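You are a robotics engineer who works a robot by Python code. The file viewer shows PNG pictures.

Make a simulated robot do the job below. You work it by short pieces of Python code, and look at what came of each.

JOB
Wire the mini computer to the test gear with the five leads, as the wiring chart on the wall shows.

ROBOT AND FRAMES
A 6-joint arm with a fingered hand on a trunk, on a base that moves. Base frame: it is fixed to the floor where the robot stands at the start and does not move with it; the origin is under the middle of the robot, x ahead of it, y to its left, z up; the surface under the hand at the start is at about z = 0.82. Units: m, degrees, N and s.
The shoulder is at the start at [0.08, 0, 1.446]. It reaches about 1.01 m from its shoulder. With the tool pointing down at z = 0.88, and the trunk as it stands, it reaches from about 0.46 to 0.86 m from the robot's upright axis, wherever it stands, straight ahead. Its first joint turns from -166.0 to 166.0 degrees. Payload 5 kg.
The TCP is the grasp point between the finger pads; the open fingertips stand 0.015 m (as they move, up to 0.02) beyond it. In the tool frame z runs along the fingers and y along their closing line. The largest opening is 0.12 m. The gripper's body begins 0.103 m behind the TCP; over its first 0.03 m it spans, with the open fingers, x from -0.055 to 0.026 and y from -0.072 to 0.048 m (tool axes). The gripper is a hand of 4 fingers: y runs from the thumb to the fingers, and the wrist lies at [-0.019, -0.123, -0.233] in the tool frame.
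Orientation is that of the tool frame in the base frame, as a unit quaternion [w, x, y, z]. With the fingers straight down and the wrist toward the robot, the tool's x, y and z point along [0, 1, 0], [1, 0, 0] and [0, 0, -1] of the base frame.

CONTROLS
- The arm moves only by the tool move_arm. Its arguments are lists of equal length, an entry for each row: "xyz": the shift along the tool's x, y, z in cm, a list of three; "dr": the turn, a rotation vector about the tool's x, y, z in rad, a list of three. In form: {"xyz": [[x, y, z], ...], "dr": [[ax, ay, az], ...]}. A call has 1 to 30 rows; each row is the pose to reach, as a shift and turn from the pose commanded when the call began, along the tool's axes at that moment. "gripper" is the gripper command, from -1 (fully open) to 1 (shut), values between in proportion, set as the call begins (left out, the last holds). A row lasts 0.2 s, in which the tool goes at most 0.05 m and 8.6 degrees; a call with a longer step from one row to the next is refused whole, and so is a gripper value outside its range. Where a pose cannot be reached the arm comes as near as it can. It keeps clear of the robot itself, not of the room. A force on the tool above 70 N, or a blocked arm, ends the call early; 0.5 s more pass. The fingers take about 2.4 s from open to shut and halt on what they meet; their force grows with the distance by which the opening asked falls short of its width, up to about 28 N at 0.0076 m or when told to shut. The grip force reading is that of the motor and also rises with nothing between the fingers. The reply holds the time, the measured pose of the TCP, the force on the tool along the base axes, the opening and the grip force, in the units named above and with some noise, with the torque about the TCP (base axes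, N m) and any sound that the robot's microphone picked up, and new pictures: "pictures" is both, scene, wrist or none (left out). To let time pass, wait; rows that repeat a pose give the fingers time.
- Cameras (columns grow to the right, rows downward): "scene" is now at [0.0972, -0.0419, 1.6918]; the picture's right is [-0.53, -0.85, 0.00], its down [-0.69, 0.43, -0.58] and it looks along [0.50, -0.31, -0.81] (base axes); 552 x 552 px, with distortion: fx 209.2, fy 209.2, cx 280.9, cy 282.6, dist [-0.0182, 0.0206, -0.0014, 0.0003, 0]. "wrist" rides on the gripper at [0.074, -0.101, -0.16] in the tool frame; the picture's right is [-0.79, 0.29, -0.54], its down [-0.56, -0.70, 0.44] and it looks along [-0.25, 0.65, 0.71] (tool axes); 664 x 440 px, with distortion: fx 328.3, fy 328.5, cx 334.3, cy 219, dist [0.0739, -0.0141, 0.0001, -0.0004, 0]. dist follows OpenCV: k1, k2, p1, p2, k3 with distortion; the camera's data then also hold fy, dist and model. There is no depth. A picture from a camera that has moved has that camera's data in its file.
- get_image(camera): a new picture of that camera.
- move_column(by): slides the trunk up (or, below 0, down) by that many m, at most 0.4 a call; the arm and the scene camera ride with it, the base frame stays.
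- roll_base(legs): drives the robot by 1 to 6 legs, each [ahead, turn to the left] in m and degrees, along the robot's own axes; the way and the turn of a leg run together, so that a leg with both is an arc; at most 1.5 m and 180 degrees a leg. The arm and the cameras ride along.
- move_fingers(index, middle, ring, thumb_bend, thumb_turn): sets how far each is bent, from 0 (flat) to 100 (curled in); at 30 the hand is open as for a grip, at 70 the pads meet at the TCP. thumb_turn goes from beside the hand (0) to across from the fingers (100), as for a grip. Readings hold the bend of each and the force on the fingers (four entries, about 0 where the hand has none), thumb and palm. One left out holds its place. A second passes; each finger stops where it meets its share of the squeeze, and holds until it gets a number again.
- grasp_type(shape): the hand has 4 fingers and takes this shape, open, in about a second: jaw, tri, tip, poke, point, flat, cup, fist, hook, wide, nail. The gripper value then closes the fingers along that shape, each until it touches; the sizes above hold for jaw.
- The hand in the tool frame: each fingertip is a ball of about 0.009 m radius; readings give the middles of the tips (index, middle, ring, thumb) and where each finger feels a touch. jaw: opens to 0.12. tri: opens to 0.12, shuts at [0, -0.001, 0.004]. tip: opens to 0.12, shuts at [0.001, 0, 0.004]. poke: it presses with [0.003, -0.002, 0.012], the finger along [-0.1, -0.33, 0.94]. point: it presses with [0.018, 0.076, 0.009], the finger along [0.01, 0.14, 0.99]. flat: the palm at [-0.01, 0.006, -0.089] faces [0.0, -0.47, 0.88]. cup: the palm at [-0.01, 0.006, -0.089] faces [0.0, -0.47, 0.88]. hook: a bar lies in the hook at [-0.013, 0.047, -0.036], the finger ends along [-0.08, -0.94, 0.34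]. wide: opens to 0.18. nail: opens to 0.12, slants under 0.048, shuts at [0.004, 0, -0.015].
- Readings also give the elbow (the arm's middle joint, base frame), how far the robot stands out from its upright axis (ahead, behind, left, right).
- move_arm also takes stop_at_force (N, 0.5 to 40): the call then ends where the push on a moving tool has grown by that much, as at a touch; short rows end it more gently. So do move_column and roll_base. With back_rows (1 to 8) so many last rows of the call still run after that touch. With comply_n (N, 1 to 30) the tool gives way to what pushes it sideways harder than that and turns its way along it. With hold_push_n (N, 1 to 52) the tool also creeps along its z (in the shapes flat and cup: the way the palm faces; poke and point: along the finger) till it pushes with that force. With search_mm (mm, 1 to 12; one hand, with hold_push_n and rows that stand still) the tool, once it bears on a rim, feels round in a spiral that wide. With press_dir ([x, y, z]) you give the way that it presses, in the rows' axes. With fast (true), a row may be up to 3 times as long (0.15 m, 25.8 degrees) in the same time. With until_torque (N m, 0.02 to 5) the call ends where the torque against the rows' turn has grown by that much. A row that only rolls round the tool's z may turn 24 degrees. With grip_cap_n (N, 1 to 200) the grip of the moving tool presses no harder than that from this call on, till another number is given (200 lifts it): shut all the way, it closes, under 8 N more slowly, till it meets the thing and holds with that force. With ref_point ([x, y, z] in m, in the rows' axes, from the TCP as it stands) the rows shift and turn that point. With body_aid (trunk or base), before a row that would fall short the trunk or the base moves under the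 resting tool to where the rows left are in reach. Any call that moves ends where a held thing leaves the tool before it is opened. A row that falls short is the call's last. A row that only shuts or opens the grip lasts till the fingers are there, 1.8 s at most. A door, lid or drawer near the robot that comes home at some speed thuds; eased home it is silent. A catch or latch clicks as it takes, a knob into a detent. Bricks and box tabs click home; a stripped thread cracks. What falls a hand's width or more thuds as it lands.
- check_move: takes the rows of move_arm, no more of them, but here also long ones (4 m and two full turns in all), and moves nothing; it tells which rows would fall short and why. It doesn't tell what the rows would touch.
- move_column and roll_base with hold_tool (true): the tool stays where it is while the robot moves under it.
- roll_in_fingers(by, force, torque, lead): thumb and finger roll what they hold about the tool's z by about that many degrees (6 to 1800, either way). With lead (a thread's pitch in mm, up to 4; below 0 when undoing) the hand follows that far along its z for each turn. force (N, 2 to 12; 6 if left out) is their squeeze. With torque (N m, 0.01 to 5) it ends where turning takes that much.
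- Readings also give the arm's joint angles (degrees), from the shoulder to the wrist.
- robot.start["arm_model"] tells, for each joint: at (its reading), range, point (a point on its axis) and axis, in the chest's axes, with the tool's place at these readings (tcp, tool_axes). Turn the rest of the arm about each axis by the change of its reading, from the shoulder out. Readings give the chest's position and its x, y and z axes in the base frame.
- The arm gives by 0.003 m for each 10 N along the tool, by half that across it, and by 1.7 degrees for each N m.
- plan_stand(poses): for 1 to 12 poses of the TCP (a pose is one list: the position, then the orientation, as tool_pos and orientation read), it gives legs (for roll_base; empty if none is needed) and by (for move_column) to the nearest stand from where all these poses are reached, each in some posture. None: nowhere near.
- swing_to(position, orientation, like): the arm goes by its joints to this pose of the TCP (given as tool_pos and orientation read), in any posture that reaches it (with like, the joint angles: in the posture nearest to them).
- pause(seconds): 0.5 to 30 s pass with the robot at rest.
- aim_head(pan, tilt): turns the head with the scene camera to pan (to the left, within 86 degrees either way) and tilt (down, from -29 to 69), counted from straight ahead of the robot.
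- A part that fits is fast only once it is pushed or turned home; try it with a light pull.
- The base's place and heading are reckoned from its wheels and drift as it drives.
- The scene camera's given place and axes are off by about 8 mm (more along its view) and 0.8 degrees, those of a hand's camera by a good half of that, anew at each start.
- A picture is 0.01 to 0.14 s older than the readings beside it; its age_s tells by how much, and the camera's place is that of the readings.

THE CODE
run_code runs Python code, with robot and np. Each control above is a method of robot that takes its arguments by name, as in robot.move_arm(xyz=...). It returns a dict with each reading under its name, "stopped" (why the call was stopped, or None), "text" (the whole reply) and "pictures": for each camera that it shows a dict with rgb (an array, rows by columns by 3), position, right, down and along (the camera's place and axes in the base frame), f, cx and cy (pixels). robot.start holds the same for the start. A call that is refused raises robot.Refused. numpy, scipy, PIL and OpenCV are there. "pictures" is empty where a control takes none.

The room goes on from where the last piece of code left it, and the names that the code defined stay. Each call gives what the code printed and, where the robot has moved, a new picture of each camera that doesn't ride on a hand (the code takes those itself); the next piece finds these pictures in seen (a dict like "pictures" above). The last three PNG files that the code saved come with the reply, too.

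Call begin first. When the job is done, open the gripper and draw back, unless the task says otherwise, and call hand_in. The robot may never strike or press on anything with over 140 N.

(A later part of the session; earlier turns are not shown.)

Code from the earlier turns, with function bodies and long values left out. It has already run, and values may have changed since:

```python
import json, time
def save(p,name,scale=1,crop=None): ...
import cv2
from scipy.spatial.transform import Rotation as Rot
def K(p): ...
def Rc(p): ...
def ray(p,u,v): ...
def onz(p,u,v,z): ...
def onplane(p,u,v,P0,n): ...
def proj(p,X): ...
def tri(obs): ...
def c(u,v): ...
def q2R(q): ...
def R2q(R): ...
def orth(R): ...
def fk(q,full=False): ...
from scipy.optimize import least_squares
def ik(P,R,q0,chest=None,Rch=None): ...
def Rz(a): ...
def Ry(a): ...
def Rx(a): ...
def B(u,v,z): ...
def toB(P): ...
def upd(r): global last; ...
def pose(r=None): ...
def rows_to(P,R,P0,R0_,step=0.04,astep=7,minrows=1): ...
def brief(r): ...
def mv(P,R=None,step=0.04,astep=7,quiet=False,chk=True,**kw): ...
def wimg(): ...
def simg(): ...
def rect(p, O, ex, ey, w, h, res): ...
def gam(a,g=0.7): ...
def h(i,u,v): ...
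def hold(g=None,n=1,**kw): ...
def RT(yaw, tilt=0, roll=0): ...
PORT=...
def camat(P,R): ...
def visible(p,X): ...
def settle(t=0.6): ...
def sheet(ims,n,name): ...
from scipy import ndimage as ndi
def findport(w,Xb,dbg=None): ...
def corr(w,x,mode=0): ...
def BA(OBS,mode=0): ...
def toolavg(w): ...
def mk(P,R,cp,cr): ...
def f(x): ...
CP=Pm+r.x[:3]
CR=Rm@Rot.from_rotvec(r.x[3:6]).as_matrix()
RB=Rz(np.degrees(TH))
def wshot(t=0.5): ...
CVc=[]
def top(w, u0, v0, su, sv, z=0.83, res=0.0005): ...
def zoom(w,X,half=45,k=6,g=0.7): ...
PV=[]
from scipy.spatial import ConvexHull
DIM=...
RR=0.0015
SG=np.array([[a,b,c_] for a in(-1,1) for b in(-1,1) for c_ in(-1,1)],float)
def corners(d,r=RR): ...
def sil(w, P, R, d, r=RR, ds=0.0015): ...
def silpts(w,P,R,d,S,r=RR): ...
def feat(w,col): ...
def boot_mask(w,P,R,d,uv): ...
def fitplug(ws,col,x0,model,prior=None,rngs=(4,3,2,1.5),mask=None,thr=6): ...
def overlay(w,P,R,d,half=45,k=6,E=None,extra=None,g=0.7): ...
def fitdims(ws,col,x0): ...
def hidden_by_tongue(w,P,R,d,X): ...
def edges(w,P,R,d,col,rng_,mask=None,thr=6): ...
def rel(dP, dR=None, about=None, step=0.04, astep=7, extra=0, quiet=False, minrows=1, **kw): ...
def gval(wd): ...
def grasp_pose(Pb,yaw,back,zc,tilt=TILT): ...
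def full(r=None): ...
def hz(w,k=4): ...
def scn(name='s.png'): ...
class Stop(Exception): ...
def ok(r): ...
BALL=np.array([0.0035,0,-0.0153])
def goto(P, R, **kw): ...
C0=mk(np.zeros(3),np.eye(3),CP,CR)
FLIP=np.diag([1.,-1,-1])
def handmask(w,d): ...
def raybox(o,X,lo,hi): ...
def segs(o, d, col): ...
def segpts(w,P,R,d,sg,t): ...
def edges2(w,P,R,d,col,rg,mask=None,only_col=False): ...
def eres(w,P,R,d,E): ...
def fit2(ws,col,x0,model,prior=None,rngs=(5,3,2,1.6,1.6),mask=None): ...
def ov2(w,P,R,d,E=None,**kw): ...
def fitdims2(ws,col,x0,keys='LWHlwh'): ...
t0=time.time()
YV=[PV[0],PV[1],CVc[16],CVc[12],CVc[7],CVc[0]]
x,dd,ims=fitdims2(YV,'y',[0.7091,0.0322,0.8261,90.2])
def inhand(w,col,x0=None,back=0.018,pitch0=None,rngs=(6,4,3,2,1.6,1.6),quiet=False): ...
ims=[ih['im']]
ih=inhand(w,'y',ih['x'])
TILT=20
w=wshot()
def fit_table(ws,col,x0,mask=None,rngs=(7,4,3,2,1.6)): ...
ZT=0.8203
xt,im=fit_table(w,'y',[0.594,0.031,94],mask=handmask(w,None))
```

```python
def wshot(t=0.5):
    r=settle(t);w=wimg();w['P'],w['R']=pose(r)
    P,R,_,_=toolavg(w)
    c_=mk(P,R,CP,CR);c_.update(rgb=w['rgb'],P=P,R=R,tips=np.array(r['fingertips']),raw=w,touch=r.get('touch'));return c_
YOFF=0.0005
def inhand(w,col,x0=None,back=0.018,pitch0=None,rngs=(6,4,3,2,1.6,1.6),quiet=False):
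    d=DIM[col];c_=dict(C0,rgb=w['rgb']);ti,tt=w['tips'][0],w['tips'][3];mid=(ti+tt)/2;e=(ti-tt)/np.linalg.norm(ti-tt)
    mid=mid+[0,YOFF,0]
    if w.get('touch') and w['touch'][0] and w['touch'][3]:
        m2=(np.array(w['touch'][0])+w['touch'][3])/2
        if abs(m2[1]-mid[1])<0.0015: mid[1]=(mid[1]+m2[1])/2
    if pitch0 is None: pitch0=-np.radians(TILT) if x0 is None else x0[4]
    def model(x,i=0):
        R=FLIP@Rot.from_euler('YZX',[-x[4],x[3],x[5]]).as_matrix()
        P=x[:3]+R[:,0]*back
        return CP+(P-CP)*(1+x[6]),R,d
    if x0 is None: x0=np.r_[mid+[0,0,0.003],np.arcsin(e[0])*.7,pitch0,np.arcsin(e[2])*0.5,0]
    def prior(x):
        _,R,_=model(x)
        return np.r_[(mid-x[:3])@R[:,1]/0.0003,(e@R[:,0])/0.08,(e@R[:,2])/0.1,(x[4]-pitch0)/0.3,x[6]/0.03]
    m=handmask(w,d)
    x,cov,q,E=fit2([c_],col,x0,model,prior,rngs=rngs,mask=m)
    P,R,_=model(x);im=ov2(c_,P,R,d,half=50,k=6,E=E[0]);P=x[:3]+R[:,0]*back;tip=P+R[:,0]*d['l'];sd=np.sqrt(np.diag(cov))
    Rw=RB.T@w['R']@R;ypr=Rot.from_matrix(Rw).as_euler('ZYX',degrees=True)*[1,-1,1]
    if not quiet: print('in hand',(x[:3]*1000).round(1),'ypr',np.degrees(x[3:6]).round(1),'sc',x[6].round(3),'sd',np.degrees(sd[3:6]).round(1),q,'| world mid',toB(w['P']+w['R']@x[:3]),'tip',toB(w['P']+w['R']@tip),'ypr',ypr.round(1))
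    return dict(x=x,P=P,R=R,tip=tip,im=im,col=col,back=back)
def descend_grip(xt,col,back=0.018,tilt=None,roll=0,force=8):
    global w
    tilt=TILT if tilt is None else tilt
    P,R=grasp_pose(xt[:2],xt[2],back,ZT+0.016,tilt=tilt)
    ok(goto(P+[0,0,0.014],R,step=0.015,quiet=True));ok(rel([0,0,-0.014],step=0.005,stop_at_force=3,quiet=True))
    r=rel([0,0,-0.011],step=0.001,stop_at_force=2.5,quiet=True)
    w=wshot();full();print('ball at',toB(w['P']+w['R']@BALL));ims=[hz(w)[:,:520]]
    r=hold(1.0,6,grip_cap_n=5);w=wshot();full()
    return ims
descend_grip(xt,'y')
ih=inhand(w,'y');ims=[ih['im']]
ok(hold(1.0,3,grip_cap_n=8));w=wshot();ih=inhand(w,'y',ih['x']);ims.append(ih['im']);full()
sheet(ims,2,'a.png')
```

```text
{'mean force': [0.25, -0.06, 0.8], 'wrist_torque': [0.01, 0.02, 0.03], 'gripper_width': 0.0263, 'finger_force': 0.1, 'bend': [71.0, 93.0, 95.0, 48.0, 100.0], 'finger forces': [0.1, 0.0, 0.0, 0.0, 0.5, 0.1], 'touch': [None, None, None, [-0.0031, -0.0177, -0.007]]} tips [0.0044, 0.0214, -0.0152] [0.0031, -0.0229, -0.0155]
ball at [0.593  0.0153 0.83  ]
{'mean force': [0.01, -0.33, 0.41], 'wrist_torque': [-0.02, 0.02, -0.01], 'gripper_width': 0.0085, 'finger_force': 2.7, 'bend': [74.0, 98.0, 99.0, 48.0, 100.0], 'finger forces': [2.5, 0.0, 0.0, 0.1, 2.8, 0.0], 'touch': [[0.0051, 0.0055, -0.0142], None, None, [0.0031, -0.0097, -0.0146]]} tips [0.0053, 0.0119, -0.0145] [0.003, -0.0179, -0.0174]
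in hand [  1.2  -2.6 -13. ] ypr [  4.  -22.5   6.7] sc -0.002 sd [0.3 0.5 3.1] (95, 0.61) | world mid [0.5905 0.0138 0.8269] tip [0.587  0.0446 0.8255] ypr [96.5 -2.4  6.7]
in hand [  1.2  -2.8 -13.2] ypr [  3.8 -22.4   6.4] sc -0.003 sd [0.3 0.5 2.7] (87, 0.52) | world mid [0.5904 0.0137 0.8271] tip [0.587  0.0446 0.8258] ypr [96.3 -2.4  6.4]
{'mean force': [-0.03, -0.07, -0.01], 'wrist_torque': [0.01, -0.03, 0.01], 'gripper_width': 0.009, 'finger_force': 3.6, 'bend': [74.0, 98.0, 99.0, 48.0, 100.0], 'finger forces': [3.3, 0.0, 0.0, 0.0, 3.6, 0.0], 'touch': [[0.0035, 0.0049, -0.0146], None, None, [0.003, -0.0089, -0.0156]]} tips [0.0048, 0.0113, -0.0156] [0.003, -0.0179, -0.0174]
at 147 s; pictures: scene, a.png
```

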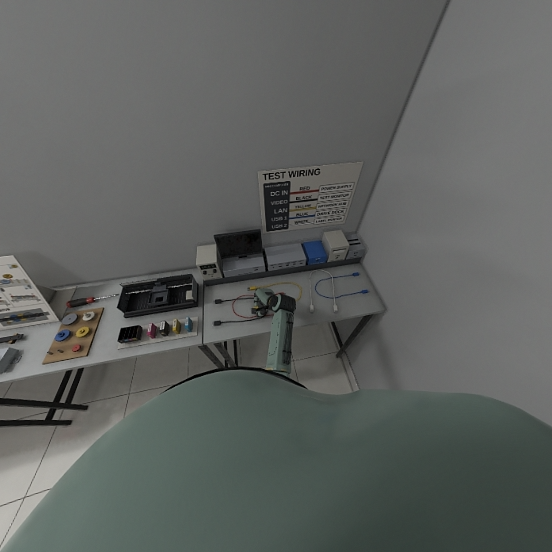

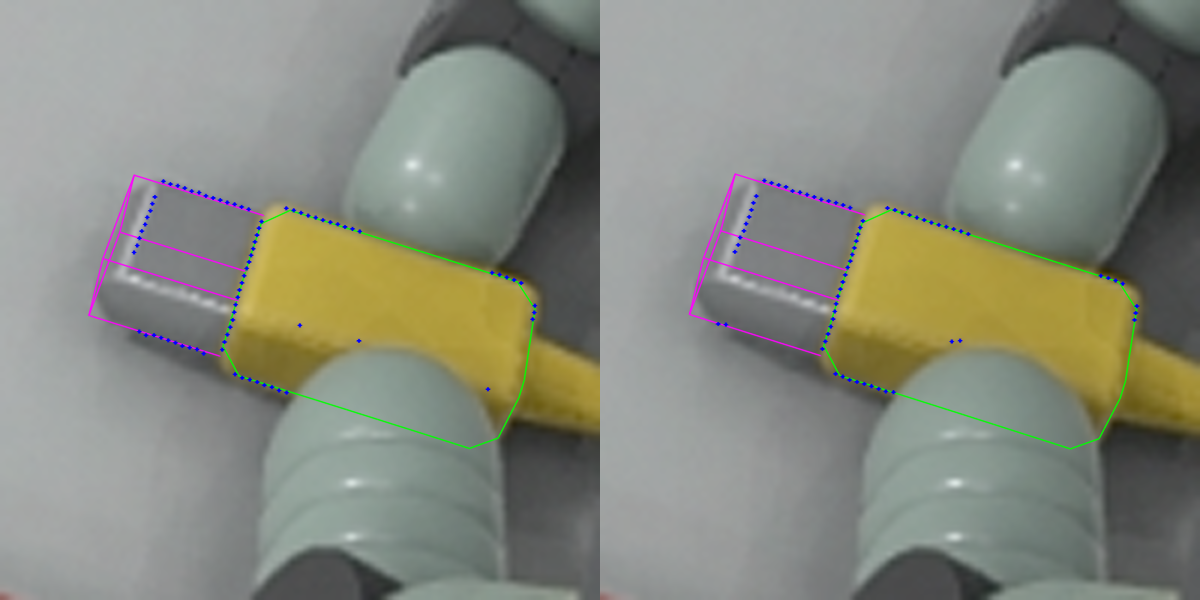

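```python
def squeeze(f=8,tries=5):
    for i in range(tries):
        r=ok(hold(1.0,5,grip_cap_n=f))
        if r['finger_force']>f-0.8: break
    return r
ROLL0=0
def inhand(w,col,x0=None,back=0.018,pitch0=None,rngs=(6,4,3,2,1.6,1.6),quiet=False,rollsd=0.02):
    d=DIM[col];c_=dict(C0,rgb=w['rgb']);ti,tt=w['tips'][0],w['tips'][3];mid=(ti+tt)/2;e=(ti-tt)/np.linalg.norm(ti-tt)
    mid=mid+[0,YOFF,0]
    if w.get('touch') and w['touch'][0] and w['touch'][3]:
        m2=(np.array(w['touch'][0])+w['touch'][3])/2
        if abs(m2[1]-mid[1])<0.0015: mid[1]=(mid[1]+m2[1])/2
    if pitch0 is None: pitch0=-np.radians(TILT) if x0 is None else x0[4]
    def model(x,i=0):
        R=FLIP@Rot.from_euler('YZX',[-x[4],x[3],x[5]]).as_matrix()
        P=x[:3]+R[:,0]*back
        return CP+(P-CP)*(1+x[6]),R,d
    if x0 is None: x0=np.r_[mid+[-0.002,0,0.003],np.arcsin(e[0])*.7,pitch0,0,0]
    def prior(x):
        _,R,_=model(x)
        return np.r_[(mid-x[:3])@R[:,1]/0.0003,(e@R[:,0])/0.08,(x[5]-ROLL0)/rollsd,(x[4]-pitch0)/0.3,x[6]/0.03]
    m=handmask(w,d)
    x,cov,q,E=fit2([c_],col,x0,model,prior,rngs=rngs,mask=m)
    P,R,_=model(x);im=ov2(c_,P,R,d,half=50,k=6,E=E[0]);P=x[:3]+R[:,0]*back;tip=P+R[:,0]*d['l'];sd=np.sqrt(np.diag(cov))
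    Rw=RB.T@w['R']@R;ypr=Rot.from_matrix(Rw).as_euler('ZYX',degrees=True)*[1,-1,1]
    if not quiet: print('in hand',(x[:3]*1000).round(1),'ypr',np.degrees(x[3:6]).round(1),'sc',x[6].round(3),'sd',np.degrees(sd[3:6]).round(1),q,'| world mid',toB(w['P']+w['R']@x[:3]),'tip',toB(w['P']+w['R']@tip),'ypr',ypr.round(1))
    return dict(x=x,P=P,R=R,tip=tip,im=im,col=col,back=back)
squeeze();w=wshot();full();ih=inhand(w,'y');ims=[ih['im']]
ok(rel([0,0,0.02],step=0.005,quiet=True));ok(rel([0,0,0.06],step=0.012,quiet=True))
def tipto(ih,Xb,yaw=0,pitch=0):
    R=RB@Rz(yaw)@Ry(-pitch)@ih['R'].T
    return B(*Xb)-R@ih['tip'],R
ok(mv(*tipto(ih,[0.66,-0.08,0.91],45),step=0.02,astep=5))
ok(mv(*tipto(ih,PORT['lan']-[0.045,0,0]),step=0.015,astep=5))
w=wshot();full();ih=inhand(w,'y',ih['x']);ims.append(ih['im'])
sheet(ims,2,'a.png');save(w,'b.png',2);s=scn()
```

```text
{'mean force': [0.09, 0.21, -0.14], 'wrist_torque': [-0.01, -0.01, 0.02], 'gripper_width': 0.0087, 'finger_force': 3.1, 'bend': [74.0, 98.0, 99.0, 48.0, 100.0], 'finger forces': [2.9, 0.0, 0.1, 0.0, 3.1, 0.1], 'touch': [[0.0039, 0.0055, -0.0148], None, None, [0.0029, -0.009, -0.0163]]} tips [0.0048, 0.0113, -0.0156] [0.0022, -0.0167, -0.0177]
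in hand [  0.5  -2.  -12.5] ypr [  5.3 -24.1   1. ] sc -0.009 sd [0.3 0.5 1.3] (103, 0.89) | world mid [0.5912 0.0134 0.8261] tip [0.587  0.0441 0.8239] ypr [97.8 -4.   1.2]
t 158.3 B [ 0.6433 -0.1009  0.8979] F [ 0.1 -0.2  0.4] w 0.0087 ff 3.3 q [36.2, 5.7, 0.0, 100.3, -5.9, -62.7, 43.9] 
   >> touch: [[0.0038, 0.0052, -0.015], -, -, [0.0029, -0.0086, -0.0162]]
   >> joints allow a turn about the tool's z of: [100.0, -190.0]
t 160.8 B [ 0.6919 -0.1661  0.8823] F [-0.2 -0.7 -0.2] w 0.0087 ff 3.6 q [28.1, 20.0, 0.0, 77.7, -38.8, -75.5, 99.1] 
   >> touch: [[0.0047, 0.0053, -0.0146], -, -, [0.0034, -0.0084, -0.0162]]
   >> joints allow a turn about the tool's z of: [90.0, -240.0]
{'mean force': [0.23, 0.3, 0.06], 'wrist_torque': [0.0, 0.01, 0.01], 'gripper_width': 0.0087, 'finger_force': 3.8, 'bend': [74.0, 98.0, 99.0, 48.0, 100.0], 'finger forces': [3.2, 0.1, 0.1, 0.0, 3.4, 0.0], 'touch': [[0.0052, 0.0047, -0.0148], None, None, [0.0041, -0.0086, -0.0157]]} tips [0.0048, 0.0113, -0.0156] [0.0027, -0.0174, -0.0167]
in hand [  1.3  -2.3 -11.8] ypr [  3.9 -13.3   1.2] sc -0.011 sd [0.4 0.6 1.3] (122, 0.73) | world mid [ 0.6889 -0.1637  0.8937] tip [ 0.7193 -0.1642  0.8998] ypr [-0.8 11.2 -0.7]
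at 165 s; pictures: scene, a.png, b.png, s.png
```

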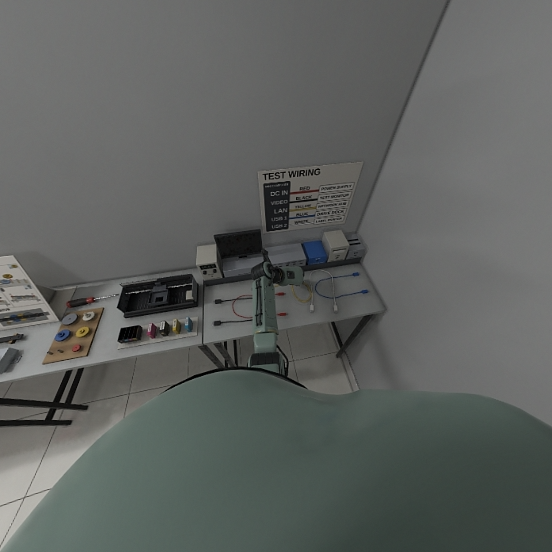

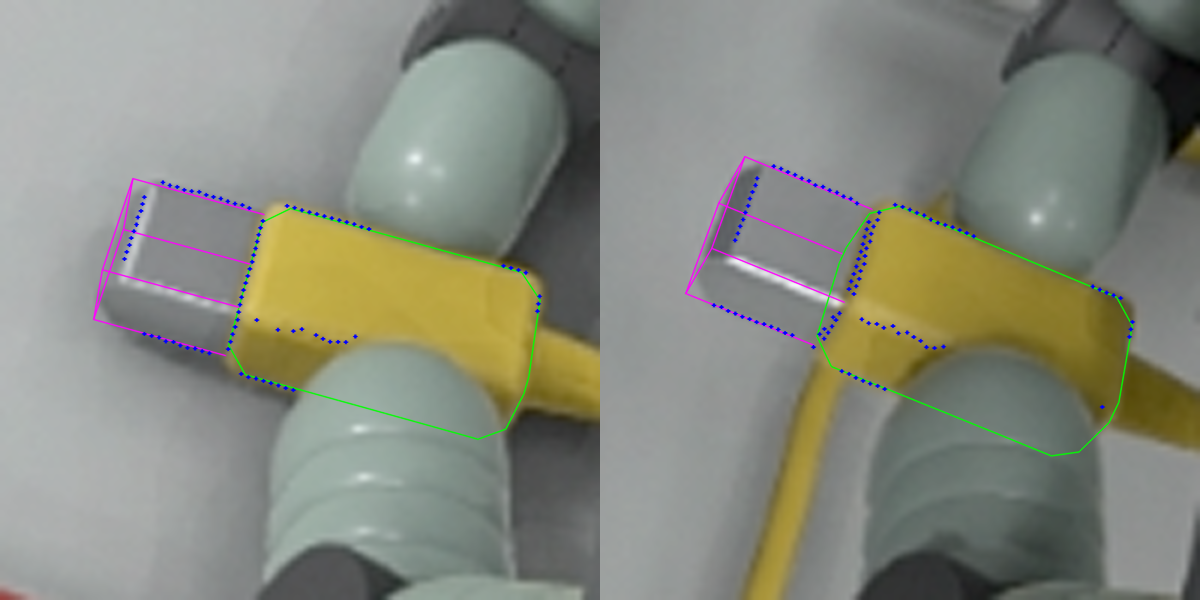

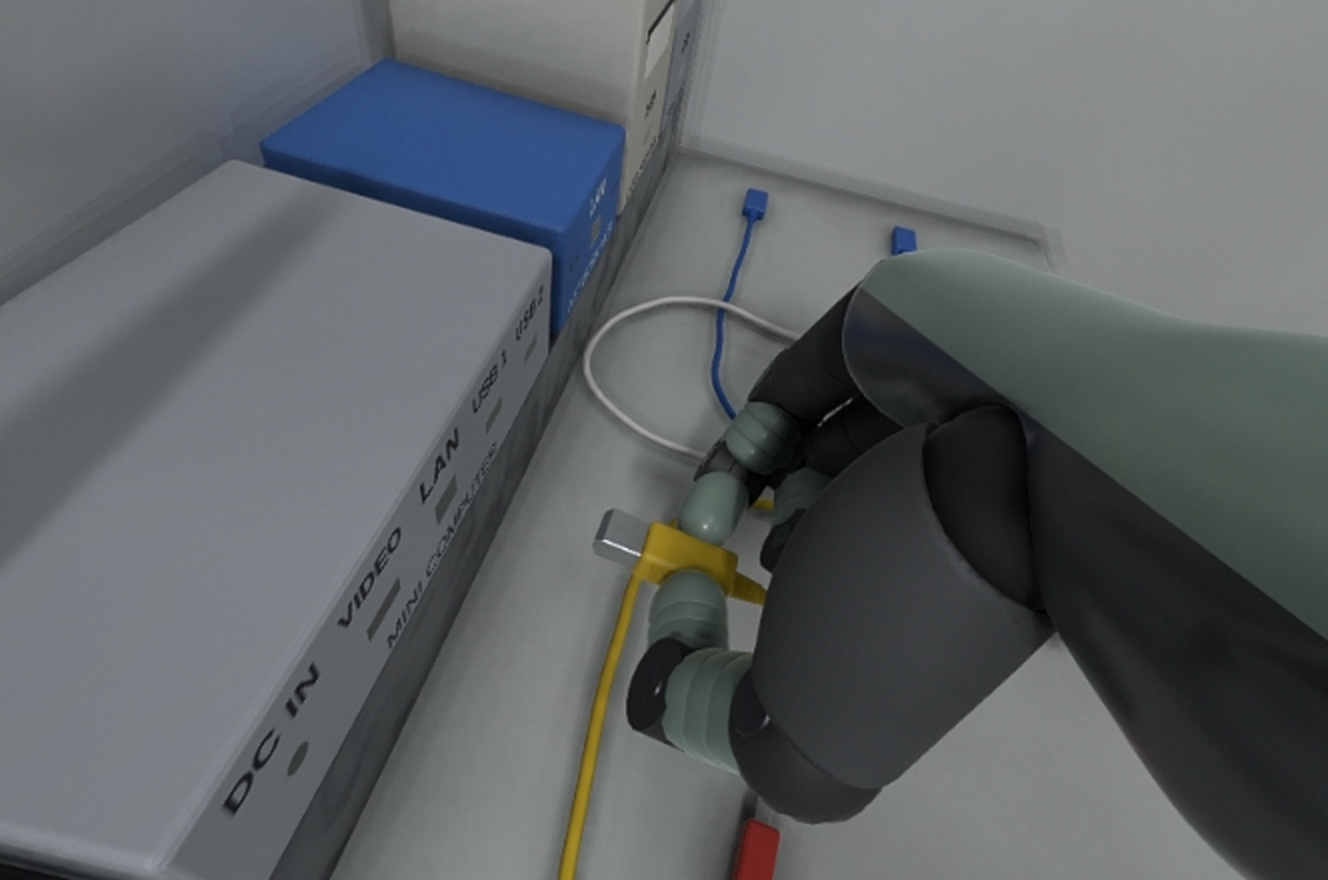

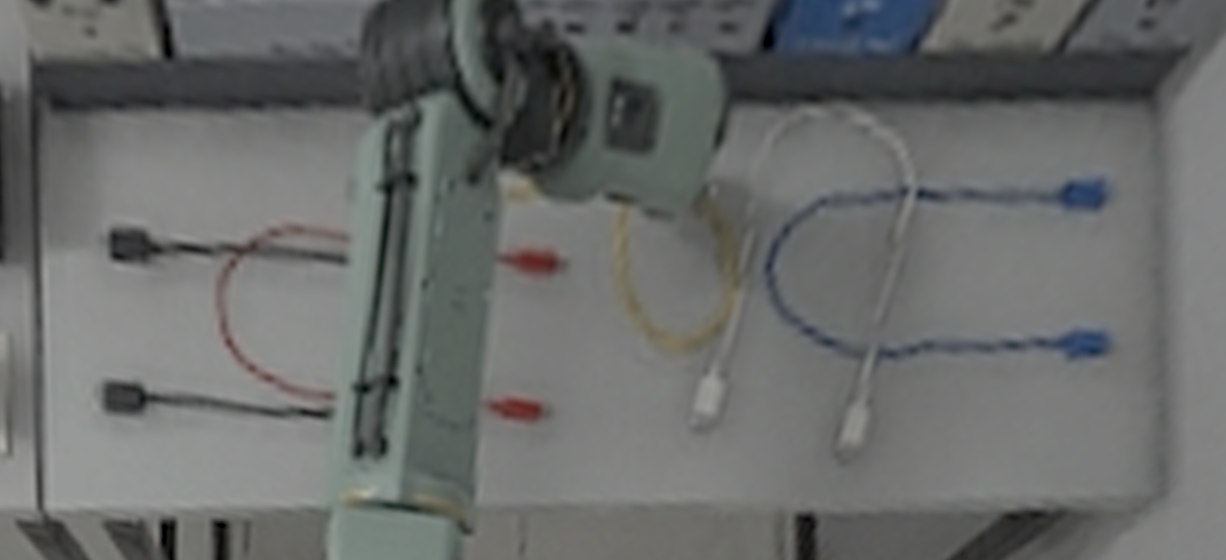

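```python
r=ok(hold(1.0,5,grip_cap_n=10));print(r['text'])
w=wshot(1.0);full();ih=inhand(w,'y',ih['x']);sheet([ih['im']],1,'a.png')
s=simg();save(s,'s.png',8,(240,225,330,315))
```

```text
clock: 168.8
tool_pos: [0.5828, -0.4088, 0.8826]
orientation: [0.058, 0.952, -0.222, 0.205]
force: [0.1, -0.1, -0.6]
mean force: [0.05, 0.02, -0.2]
wrist_torque: [0.0, 0.0, 0.02]
gripper_width: 0.0073
finger_force: 3.9
shape: nail
bend: [74.0, 99.0, 100.0, 48.0, 100.0]
finger forces: [4.4, 0.0, 0.0, 0.1, 4.4, 0.1]
fingertips: [[0.0057, 0.0116, -0.0138], [-0.011, -0.003, -0.0663], [-0.0332, -0.0062, -0.0753], [0.0021, -0.0172, -0.0164]]
touch: [[0.0059, 0.0046, -0.0149], -, -, [0.0036, -0.0085, -0.0168]]
joint angles: [28.1, 19.9, 0.0, 77.8, -38.8, -75.5, 99.0]
elbow: [0.2329, -0.0846, 1.0764]
joints allow a turn about the tool's z of: [90.0, -240.0]
trunk travel left (down, up): [-0.725, 0.115]
robot x, y, heading: [0.0012, -0.0007, -0.1]
stands out: [0.648, 0.296, 0.338, 0.464]
chest position: [0.0004, 0.0009, 1.4464]
chest axes: [[1.0, 0.0, -0.0001], [0.0, 1.0, 0.0001], [0.0001, -0.0001, 1.0]]
head pan, tilt: [-31.9, 54.3]
{'mean force': [0.11, 0.06, -0.07], 'wrist_torque': [0.0, 0.04, 0.01], 'gripper_width': 0.0073, 'finger_force': 4.7, 'bend': [74.0, 99.0, 100.0, 48.0, 100.0], 'finger forces': [4.2, 0.1, 0.1, 0.0, 4.4, 0.0], 'touch': [[0.0052, 0.005, -0.0142], None, None, [0.003, -0.0089, -0.0153]]} tips [0.0057, 0.0116, -0.0138] [0.0021, -0.0172, -0.0164]
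in hand [  1.9  -2.4 -10.3] ypr [ 4.9 -1.8  4.4] sc -0.018 sd [0.4 0.6 1.3] (112, 1.04) | world mid [ 0.6901 -0.1638  0.8926] tip [ 0.7188 -0.1634  0.9046] ypr [ 0.7 22.6  1.1]
at 170 s; pictures: scene, a.png, s.png
```

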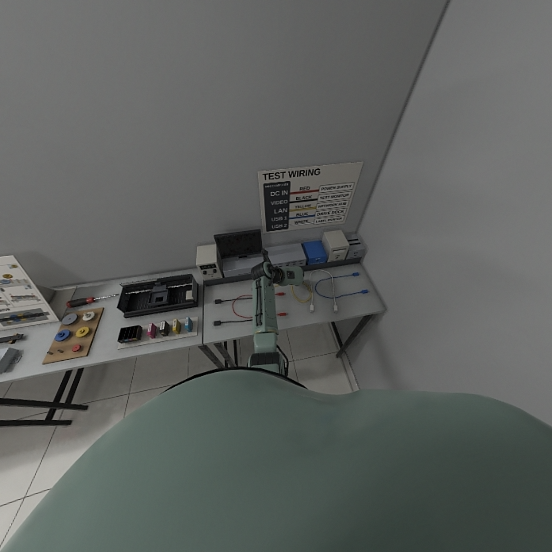

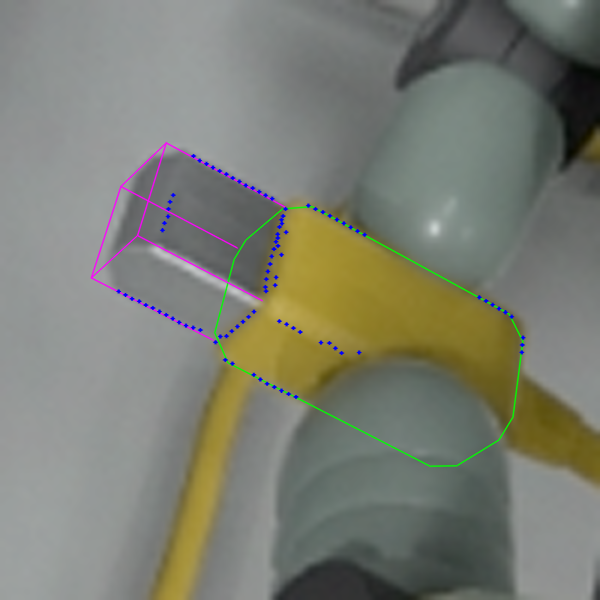

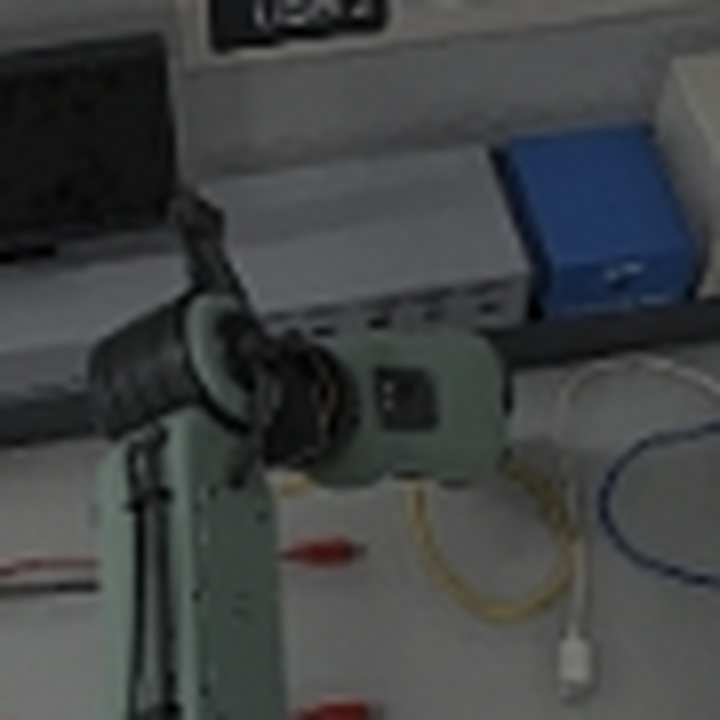

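```python
def ballto(u,v,z,yaw,tilt): 
    R=RT(yaw,tilt);return B(u,v,z)-R@BALL,R
ok(mv(*ballto(0.665,-0.13,0.86,15,12),step=0.03,astep=7))
ok(mv(*ballto(0.605,0.02,0.843,70,5),step=0.04,astep=8))
r=rel([0,0,-0.014],step=0.003,stop_at_force=2);full()
w=wshot();ims=[hz(w)]
ok(rel([0,0,0.001]));hold(gval(0.026),3);ok(rel([0,0,0.03],step=0.01))
w=wshot();save(w,'b.png',2);s=scn()
```

```text
t 171.0 B [ 0.6642 -0.1292  0.8429] F [ 0.9  0.6 -1. ] w 0.0073 ff 4.7 q [28.0, 16.8, 0.0, 79.8, -31.5, -73.5, 75.3] 
   >> touch: [[0.0054, 0.005, -0.0152], -, -, [0.0029, -0.0095, -0.0163]]
   >> joints allow a turn about the tool's z of: [80.0, -170.0]
t 172.8 B [0.6058 0.0186 0.83  ] F [-0.8  0.4 -0.9] w 0.0072 ff 4.8 q [22.2, 3.2, 0.0, 96.5, -8.5, -63.5, 22.4] 
   >> touch: [[0.0038, 0.0049, -0.014], -, -, [0.0036, -0.0085, -0.0152]]
   >> joints allow a turn about the tool's z of: [150.0, -170.0]
t 174.1 B [0.6058 0.0186 0.8166] F [0.3 0.  0.2] w 0.0084 ff 3.9 q [22.4, 3.1, 0.0, 94.4, -8.5, -61.4, 22.8] 
   >> touch: [[0.0052, 0.0057, -0.0157], -, -, [0.0036, -0.0084, -0.0157]]
   >> joints allow a turn about the tool's z of: [150.0, -150.0]
{'wrist_torque': [-0.02, 0.02, -0.04], 'gripper_width': 0.0084, 'finger_force': 3.9, 'bend': [74.0, 100.0, 100.0, 48.0, 100.0], 'finger forces': [4.6, 0.0, 0.0, 0.0, 4.6, 0.0], 'touch': [[0.0052, 0.0057, -0.0157], None, None, [0.0036, -0.0084, -0.0157]]} tips [0.0063, 0.0121, -0.015] [0.0034, -0.0169, -0.0166]
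t 175.1 B [0.6064 0.0193 0.8173] F [ 0.3 -0.3  0.3] w 0.0085 ff 4.5 q [22.4, 3.2, 0.0, 94.4, -8.4, -61.5, 22.7] 
   >> touch: [[0.0056, 0.0054, -0.0149], -, -, [0.0039, -0.0096, -0.016]]
   >> joints allow a turn about the tool's z of: [150.0, -150.0]
t 178.1 B [0.607  0.0199 0.8469] F [-0.1  0.4  1. ] w 0.0258 ff 0.0 q [22.4, 3.3, 0.0, 99.2, -8.1, -66.3, 22.0] 
   >> joints allow a turn about the tool's z of: [110.0, -180.0]
at 179 s; pictures: scene, b.png, s.png
```

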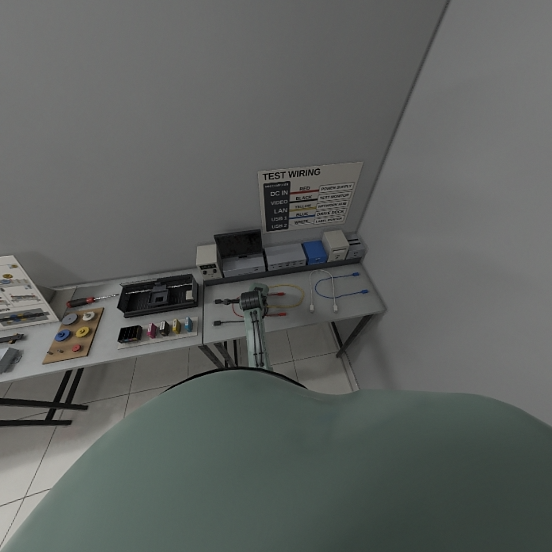

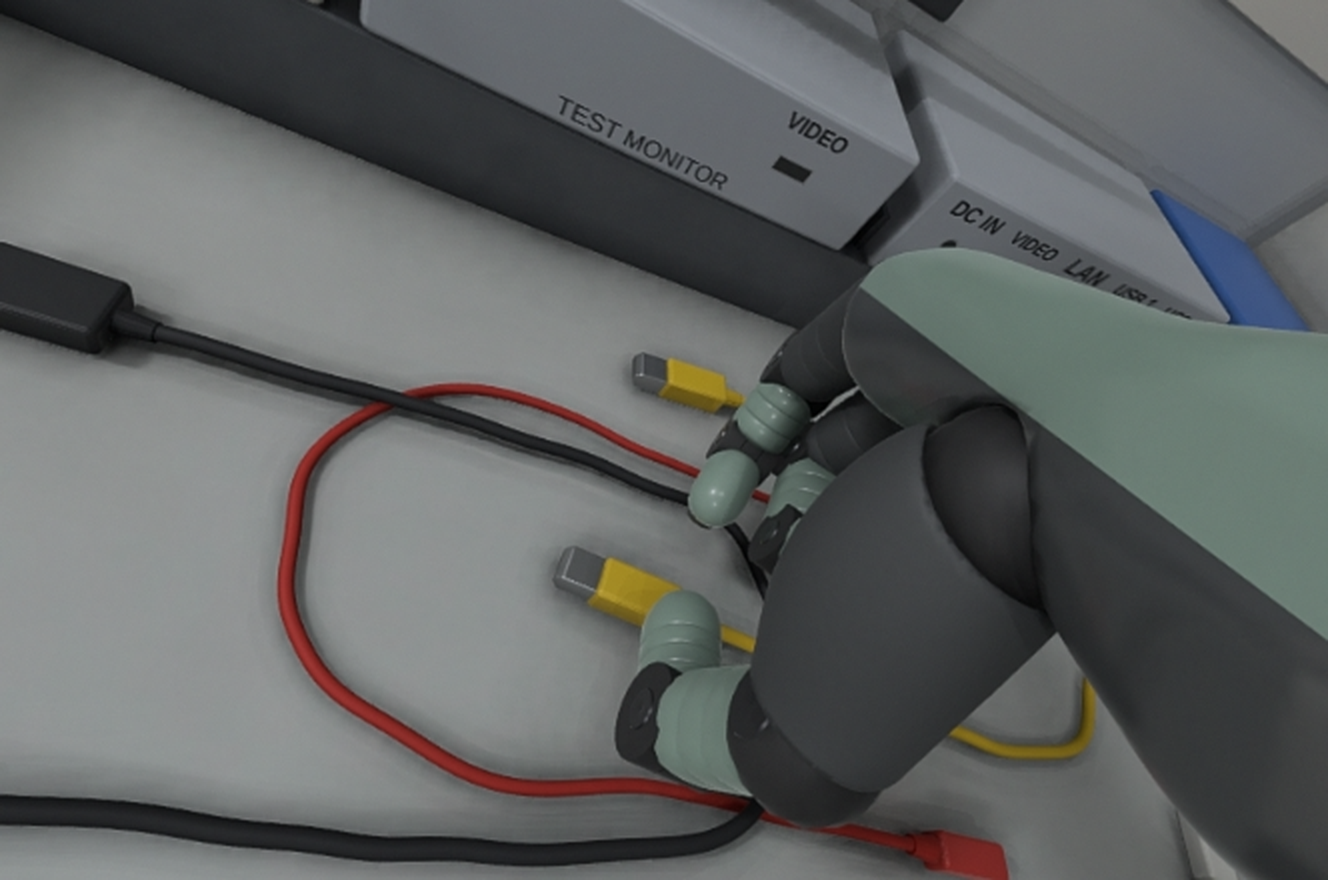

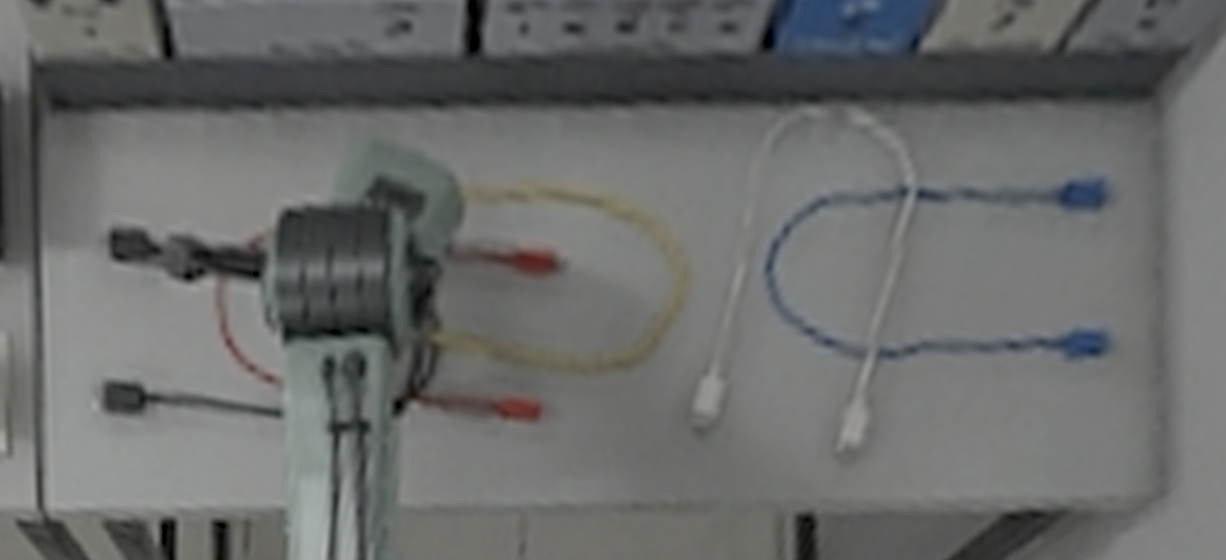

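```python
TILT=12
def hover(u,v,yaw,dz=0.04,backoff=0.045,op=None):
    global w
    kw={} if op is None else dict(gripper=gval(op))
    ok(mv(*ballto(u-backoff*np.cos(np.radians(yaw)),v-backoff*np.sin(np.radians(yaw)),ZT+dz,yaw,TILT),quiet=True,**kw));w=wshot()
def descend_grip(xt,col,back=0.0205,press=6,force=8):
    global w
    P,R=grasp_pose(xt[:2],xt[2],back,ZT+0.016,tilt=TILT)
    ok(goto(P+[0,0,0.016],R,step=0.015,quiet=True));ok(rel([0,0,-0.016],step=0.005,stop_at_force=3,quiet=True))
    r=rel([0,0,-0.012],step=0.001,stop_at_force=press-1,quiet=True)
    w=wshot();full();print('ball at',toB(w['P']+w['R']@BALL))
    r=hold(1.0,6,grip_cap_n=force,hold_push_n=press);w=wshot();full();print('ball at',toB(w['P']+w['R']@BALL))
hover(0.612,0.036,74)
xt,im=fit_table(w,'y',[0.610,0.037,73],mask=handmask(w,None));ims=[im]
descend_grip(xt,'y')
ih=inhand(w,'y',back=0.0205);ims.append(ih['im'])
ok(rel([0,0,0.012],step=0.004,quiet=True));w=wshot();full();ih=inhand(w,'y',ih['x'],back=0.0205);ims.append(ih['im'])
sheet(ims,2,'a.png')
```

```text
table fit y [0.6092 0.038 ] 75.5 pitch -2.5 (129, 0.74)
{'mean force': [0.08, 0.54, 1.35], 'wrist_torque': [0.02, 0.05, 0.02], 'gripper_width': 0.0265, 'finger_force': 0.1, 'bend': [71.0, 93.0, 95.0, 48.0, 100.0], 'finger forces': [0.1, 0.0, 0.1, 0.0, 1.3, 0.1], 'touch': [None, None, None, [-0.0019, -0.0164, -0.0054]]} tips [0.0038, 0.0232, -0.0155] [0.0036, -0.0231, -0.0152]
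ball at [0.6021 0.0187 0.8294]
{'mean force': [-1.44, 0.71, 6.15], 'wrist_torque': [0.0, 0.05, -0.01], 'gripper_width': 0.0103, 'finger_force': 7.7, 'bend': [75.0, 100.0, 100.0, 48.0, 100.0], 'finger forces': [8.5, 0.0, 0.0, 0.0, 10.7, 0.0], 'touch': [[0.0045, 0.0066, -0.0131], None, None, [0.0011, -0.0103, -0.0141]]} tips [0.0055, 0.0119, -0.0147] [0.0026, -0.017, -0.0183]
ball at [0.603  0.0188 0.8283]
in hand [  3.6  -2.  -13.3] ypr [  4.9 -14.2   1. ] sc -0.013 sd [0.3 0.5 1.1] (117, 0.56) | world mid [0.6011 0.0198 0.8264] tip [0.6067 0.0528 0.825 ] ypr [80.4 -2.3  1. ]
{'mean force': [0.05, 0.23, 0.11], 'wrist_torque': [0.02, 0.02, 0.02], 'gripper_width': 0.0094, 'finger_force': 3.5, 'bend': [74.0, 98.0, 100.0, 48.0, 100.0], 'finger forces': [2.8, 0.0, 0.1, 0.1, 2.8, 0.1], 'touch': [[0.0049, 0.0052, -0.0138], None, None, [0.0046, -0.0092, -0.0171]]} tips [0.0055, 0.0119, -0.0147] [0.0042, -0.0172, -0.0166]
in hand [  3.9  -2.1 -12.1] ypr [  2.1 -13.    0.7] sc -0.017 sd [0.3 0.6 1.1] (126, 0.58) | world mid [0.6026 0.0206 0.8346] tip [0.6097 0.0534 0.8339] ypr [77.7 -1.3  0.7]
at 190 s; pictures: scene, a.png
```

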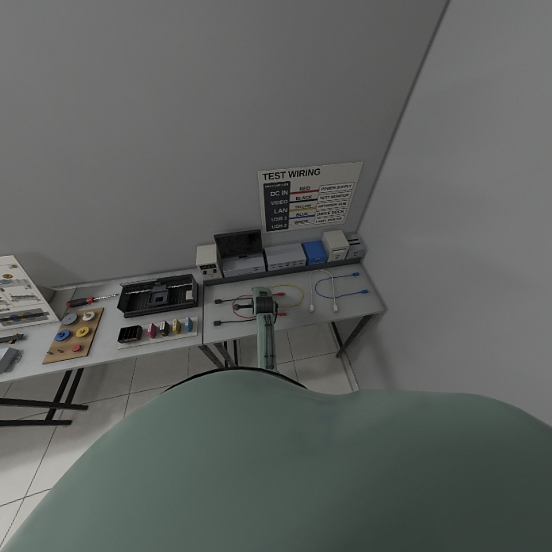

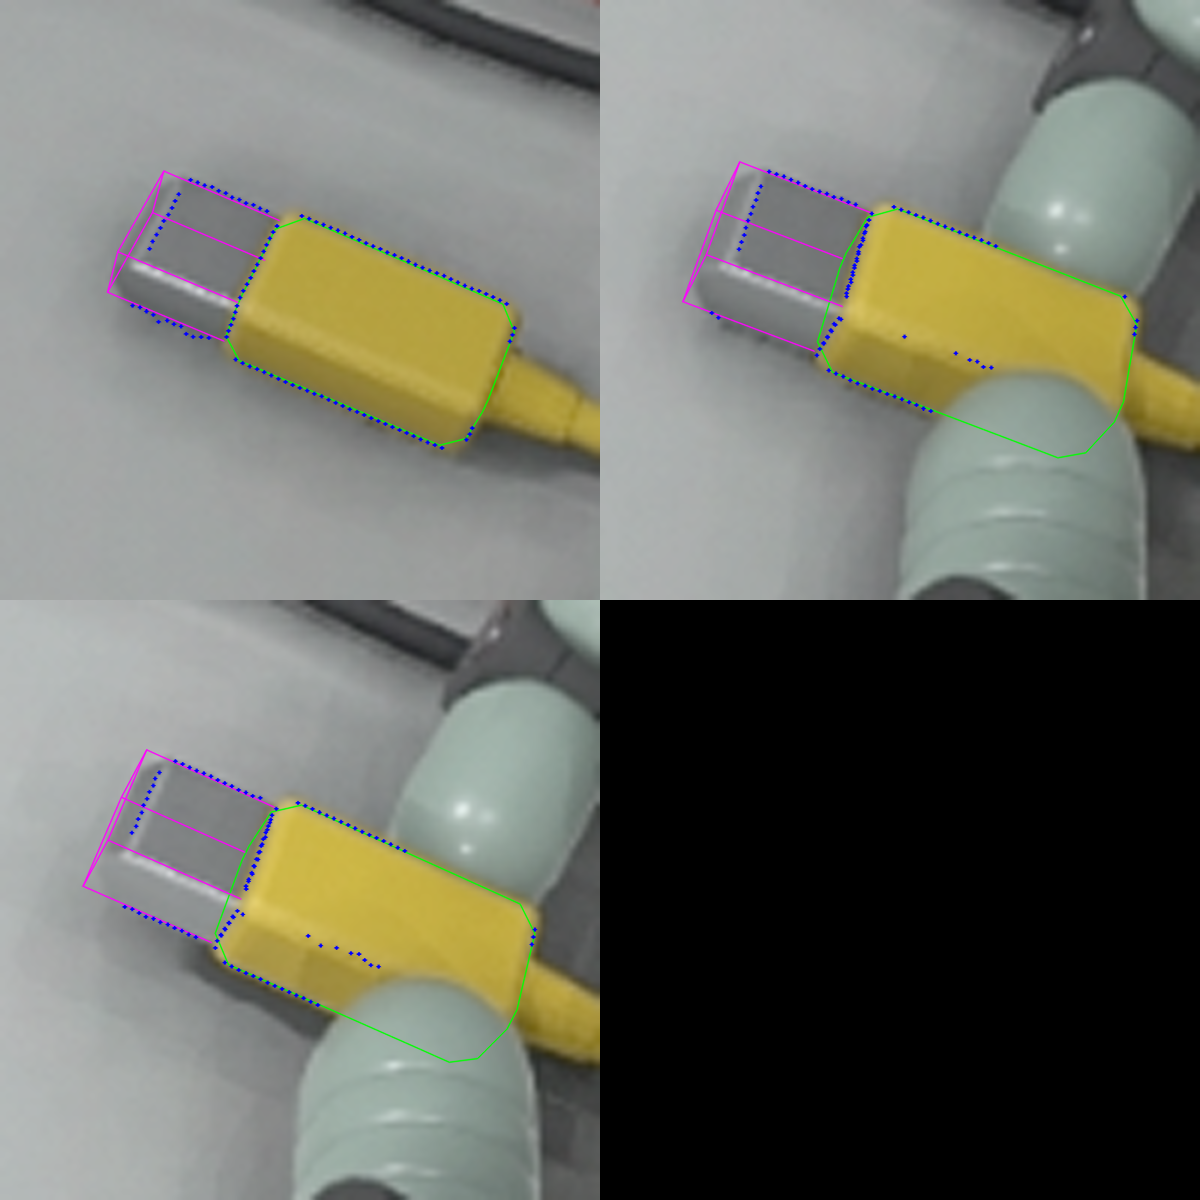

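```python
ims=[]
for f_ in (13,18):
    r=ok(hold(1.0,5,grip_cap_n=f_));w=wshot();full();ih=inhand(w,'y',ih['x'],back=0.0205);ims.append(ih['im'])
w=wshot(4);full();ih=inhand(w,'y',ih['x'],back=0.0205);ims.append(ih['im'])
sheet(ims,2,'a.png')
```

```text
{'mean force': [-0.06, -0.18, -0.48], 'wrist_torque': [-0.03, 0.05, -0.01], 'gripper_width': 0.0086, 'finger_force': 6.0, 'bend': [74.0, 100.0, 100.0, 48.0, 100.0], 'finger forces': [5.6, 0.1, 0.0, 0.0, 5.4, 0.0], 'touch': [[0.0041, 0.0048, -0.0145], None, None, [0.0036, -0.0085, -0.0156]]} tips [0.0052, 0.0124, -0.0142] [0.0032, -0.017, -0.0166]
in hand [  3.7  -1.9 -11.8] ypr [  3.5 -13.    1. ] sc -0.018 sd [0.3 0.6 1.1] (131, 0.65) | world mid [0.6028 0.0205 0.8342] tip [0.6091 0.0534 0.8335] ypr [79.1 -1.3  1. ]
{'mean force': [-0.11, -0.11, -0.16], 'wrist_torque': [-0.02, 0.0, -0.01], 'gripper_width': 0.0081, 'finger_force': 8.3, 'bend': [74.0, 100.0, 100.0, 48.0, 100.0], 'finger forces': [7.6, 0.0, 0.1, 0.1, 7.4, 0.1], 'touch': [[0.005, 0.0047, -0.0141], None, None, [0.0038, -0.0098, -0.0171]]} tips [0.0052, 0.0124, -0.0142] [0.0039, -0.0156, -0.017]
in hand [  3.8  -1.9 -12.1] ypr [  3.4 -13.5   0.9] sc -0.016 sd [0.3 0.6 1.2] (124, 0.77) | world mid [0.6028 0.0204 0.8346] tip [0.6092 0.0533 0.8336] ypr [78.9 -1.7  1. ]
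{'mean force': [-0.09, -0.17, -0.12], 'wrist_torque': [0.0, 0.02, 0.01], 'gripper_width': 0.0081, 'finger_force': 8.1, 'bend': [74.0, 100.0, 100.0, 48.0, 100.0], 'finger forces': [7.6, 0.0, 0.0, 0.1, 7.5, 0.0], 'touch': [[0.0054, 0.0047, -0.015], None, None, [0.004, -0.0087, -0.0172]]} tips [0.0052, 0.0124, -0.0142] [0.0039, -0.0156, -0.017]
in hand [  3.6  -1.6 -11.7] ypr [  3.3 -13.4   1.1] sc -0.019 sd [0.3 0.6 1.2] (123, 0.77) | world mid [0.603  0.0203 0.8341] tip [0.6095 0.0532 0.8331] ypr [78.9 -1.6  1.2]
at 198 s; pictures: scene, a.png
```

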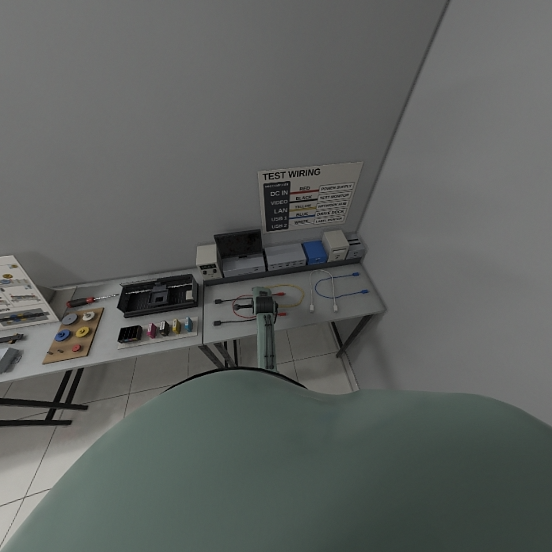

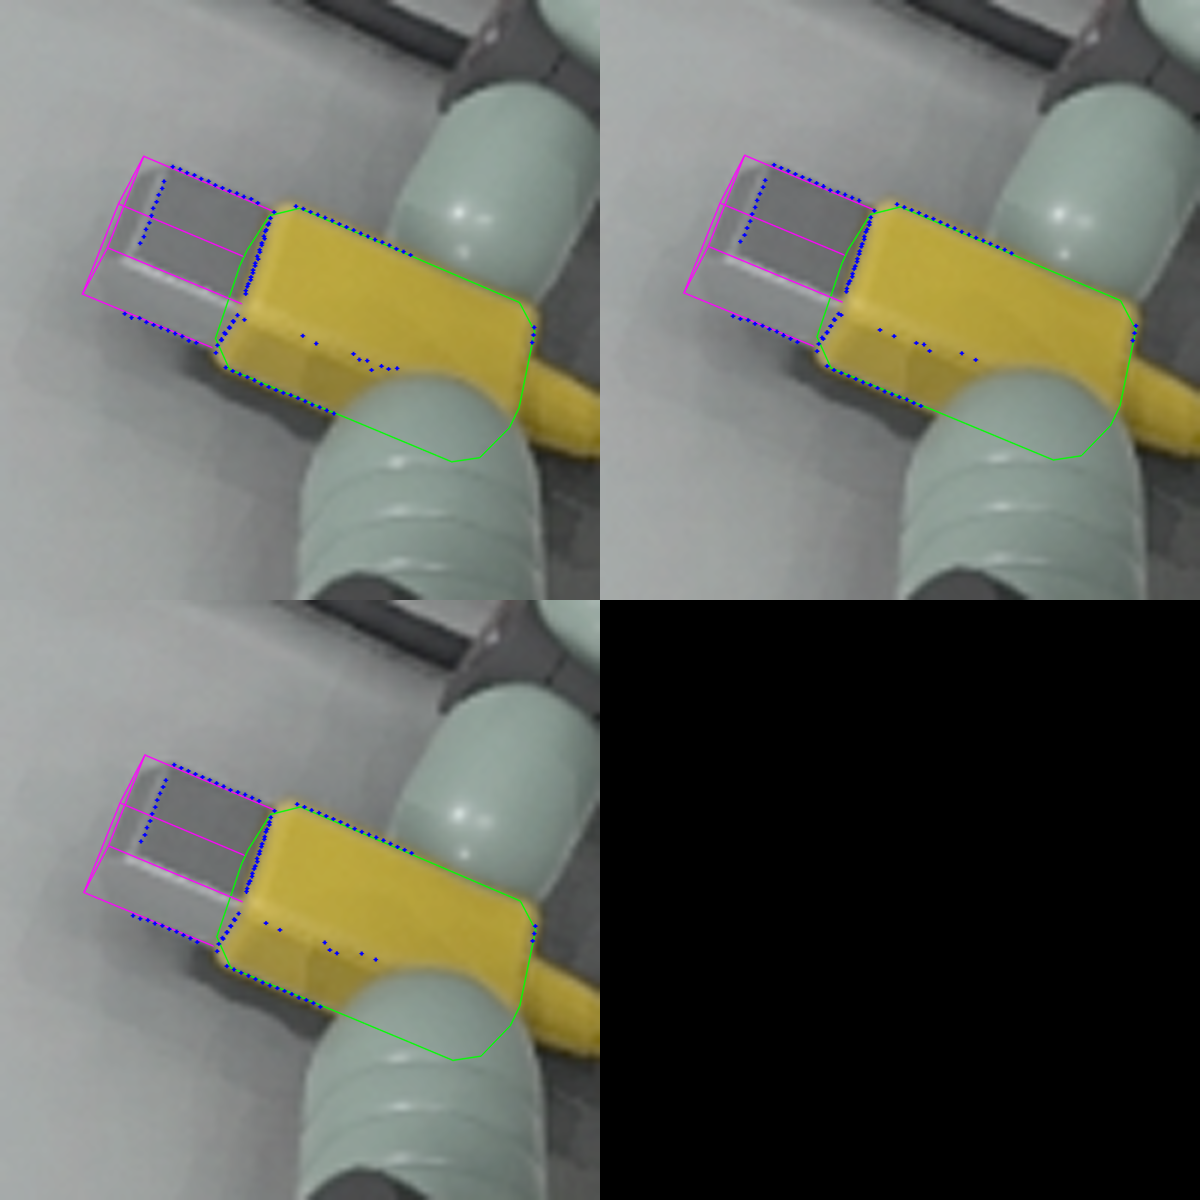

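```python
BIAS=dict(y=2.4,k=0,r=0,b=0,w=0)
def debias(ih):
    x=ih['x'];v=CP-x[:3];ax=np.cross(ih['R'][:,0],v);ax/=np.linalg.norm(ax)
    R=Rot.from_rotvec(ax*np.radians(BIAS[ih['col']])).as_matrix()@ih['R']
    P=x[:3]+R[:,0]*ih['back']
    return dict(ih,R=R,P=P,tip=P+R[:,0]*DIM[ih['col']]['l'])
def tipto(ih,Xb,yaw=0,pitch=0):
    ih=debias(ih);R=RB@Rz(yaw)@Ry(-pitch)@ih['R'].T
    return B(*Xb)-R@ih['tip'],R
def look(ih,quiet=False):
    global w
    w=wshot();n=inhand(w,ih['col'],ih['x'],back=ih['back'],quiet=quiet);return n
ok(rel([0,0,0.06],step=0.012,quiet=True))
ok(mv(*tipto(ih,[0.67,-0.08,0.905],40),step=0.025,astep=6,quiet=True))
ok(mv(*tipto(ih,PORT['lan']-[0.04,0,0]),step=0.02,astep=6,quiet=True))
ih=look(ih);full();ims=[ih['im']]
P,R=tipto(ih,PORT['lan']-[0.008,0,0]);print('camera',toB(P+R@CP))
if toB(P+R@CP)[0]<0.775:
    ok(goto(P,R,step=0.006,stop_at_force=3));ih=look(ih);full();ims.append(ih['im'])
sheet(ims,2,'a.png');save(w,'b.png',2)
```

```text
in hand [  3.7  -1.8 -11.7] ypr [  4.1 -12.1   0.9] sc -0.009 sd [0.4 0.6 1.1] (110, 0.59) | world mid [ 0.6891 -0.1618  0.8926] tip [ 0.7226 -0.1619  0.8922] ypr [-0.1 -0.7 -0.8]
{'mean force': [0.23, 0.14, -0.34], 'wrist_torque': [-0.02, 0.0, -0.01], 'gripper_width': 0.0069, 'finger_force': 7.9, 'bend': [74.0, 100.0, 100.0, 48.0, 100.0], 'finger forces': [9.3, 0.1, 0.0, 0.1, 8.1, 0.0], 'touch': [[0.0047, 0.0053, -0.0135], None, None, [0.0038, -0.0085, -0.0153]]} tips [0.0044, 0.0118, -0.0141] [0.0038, -0.0166, -0.0154]
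camera [ 0.7763 -0.0643  1.0515]
at 203 s; pictures: scene, a.png, b.png
```

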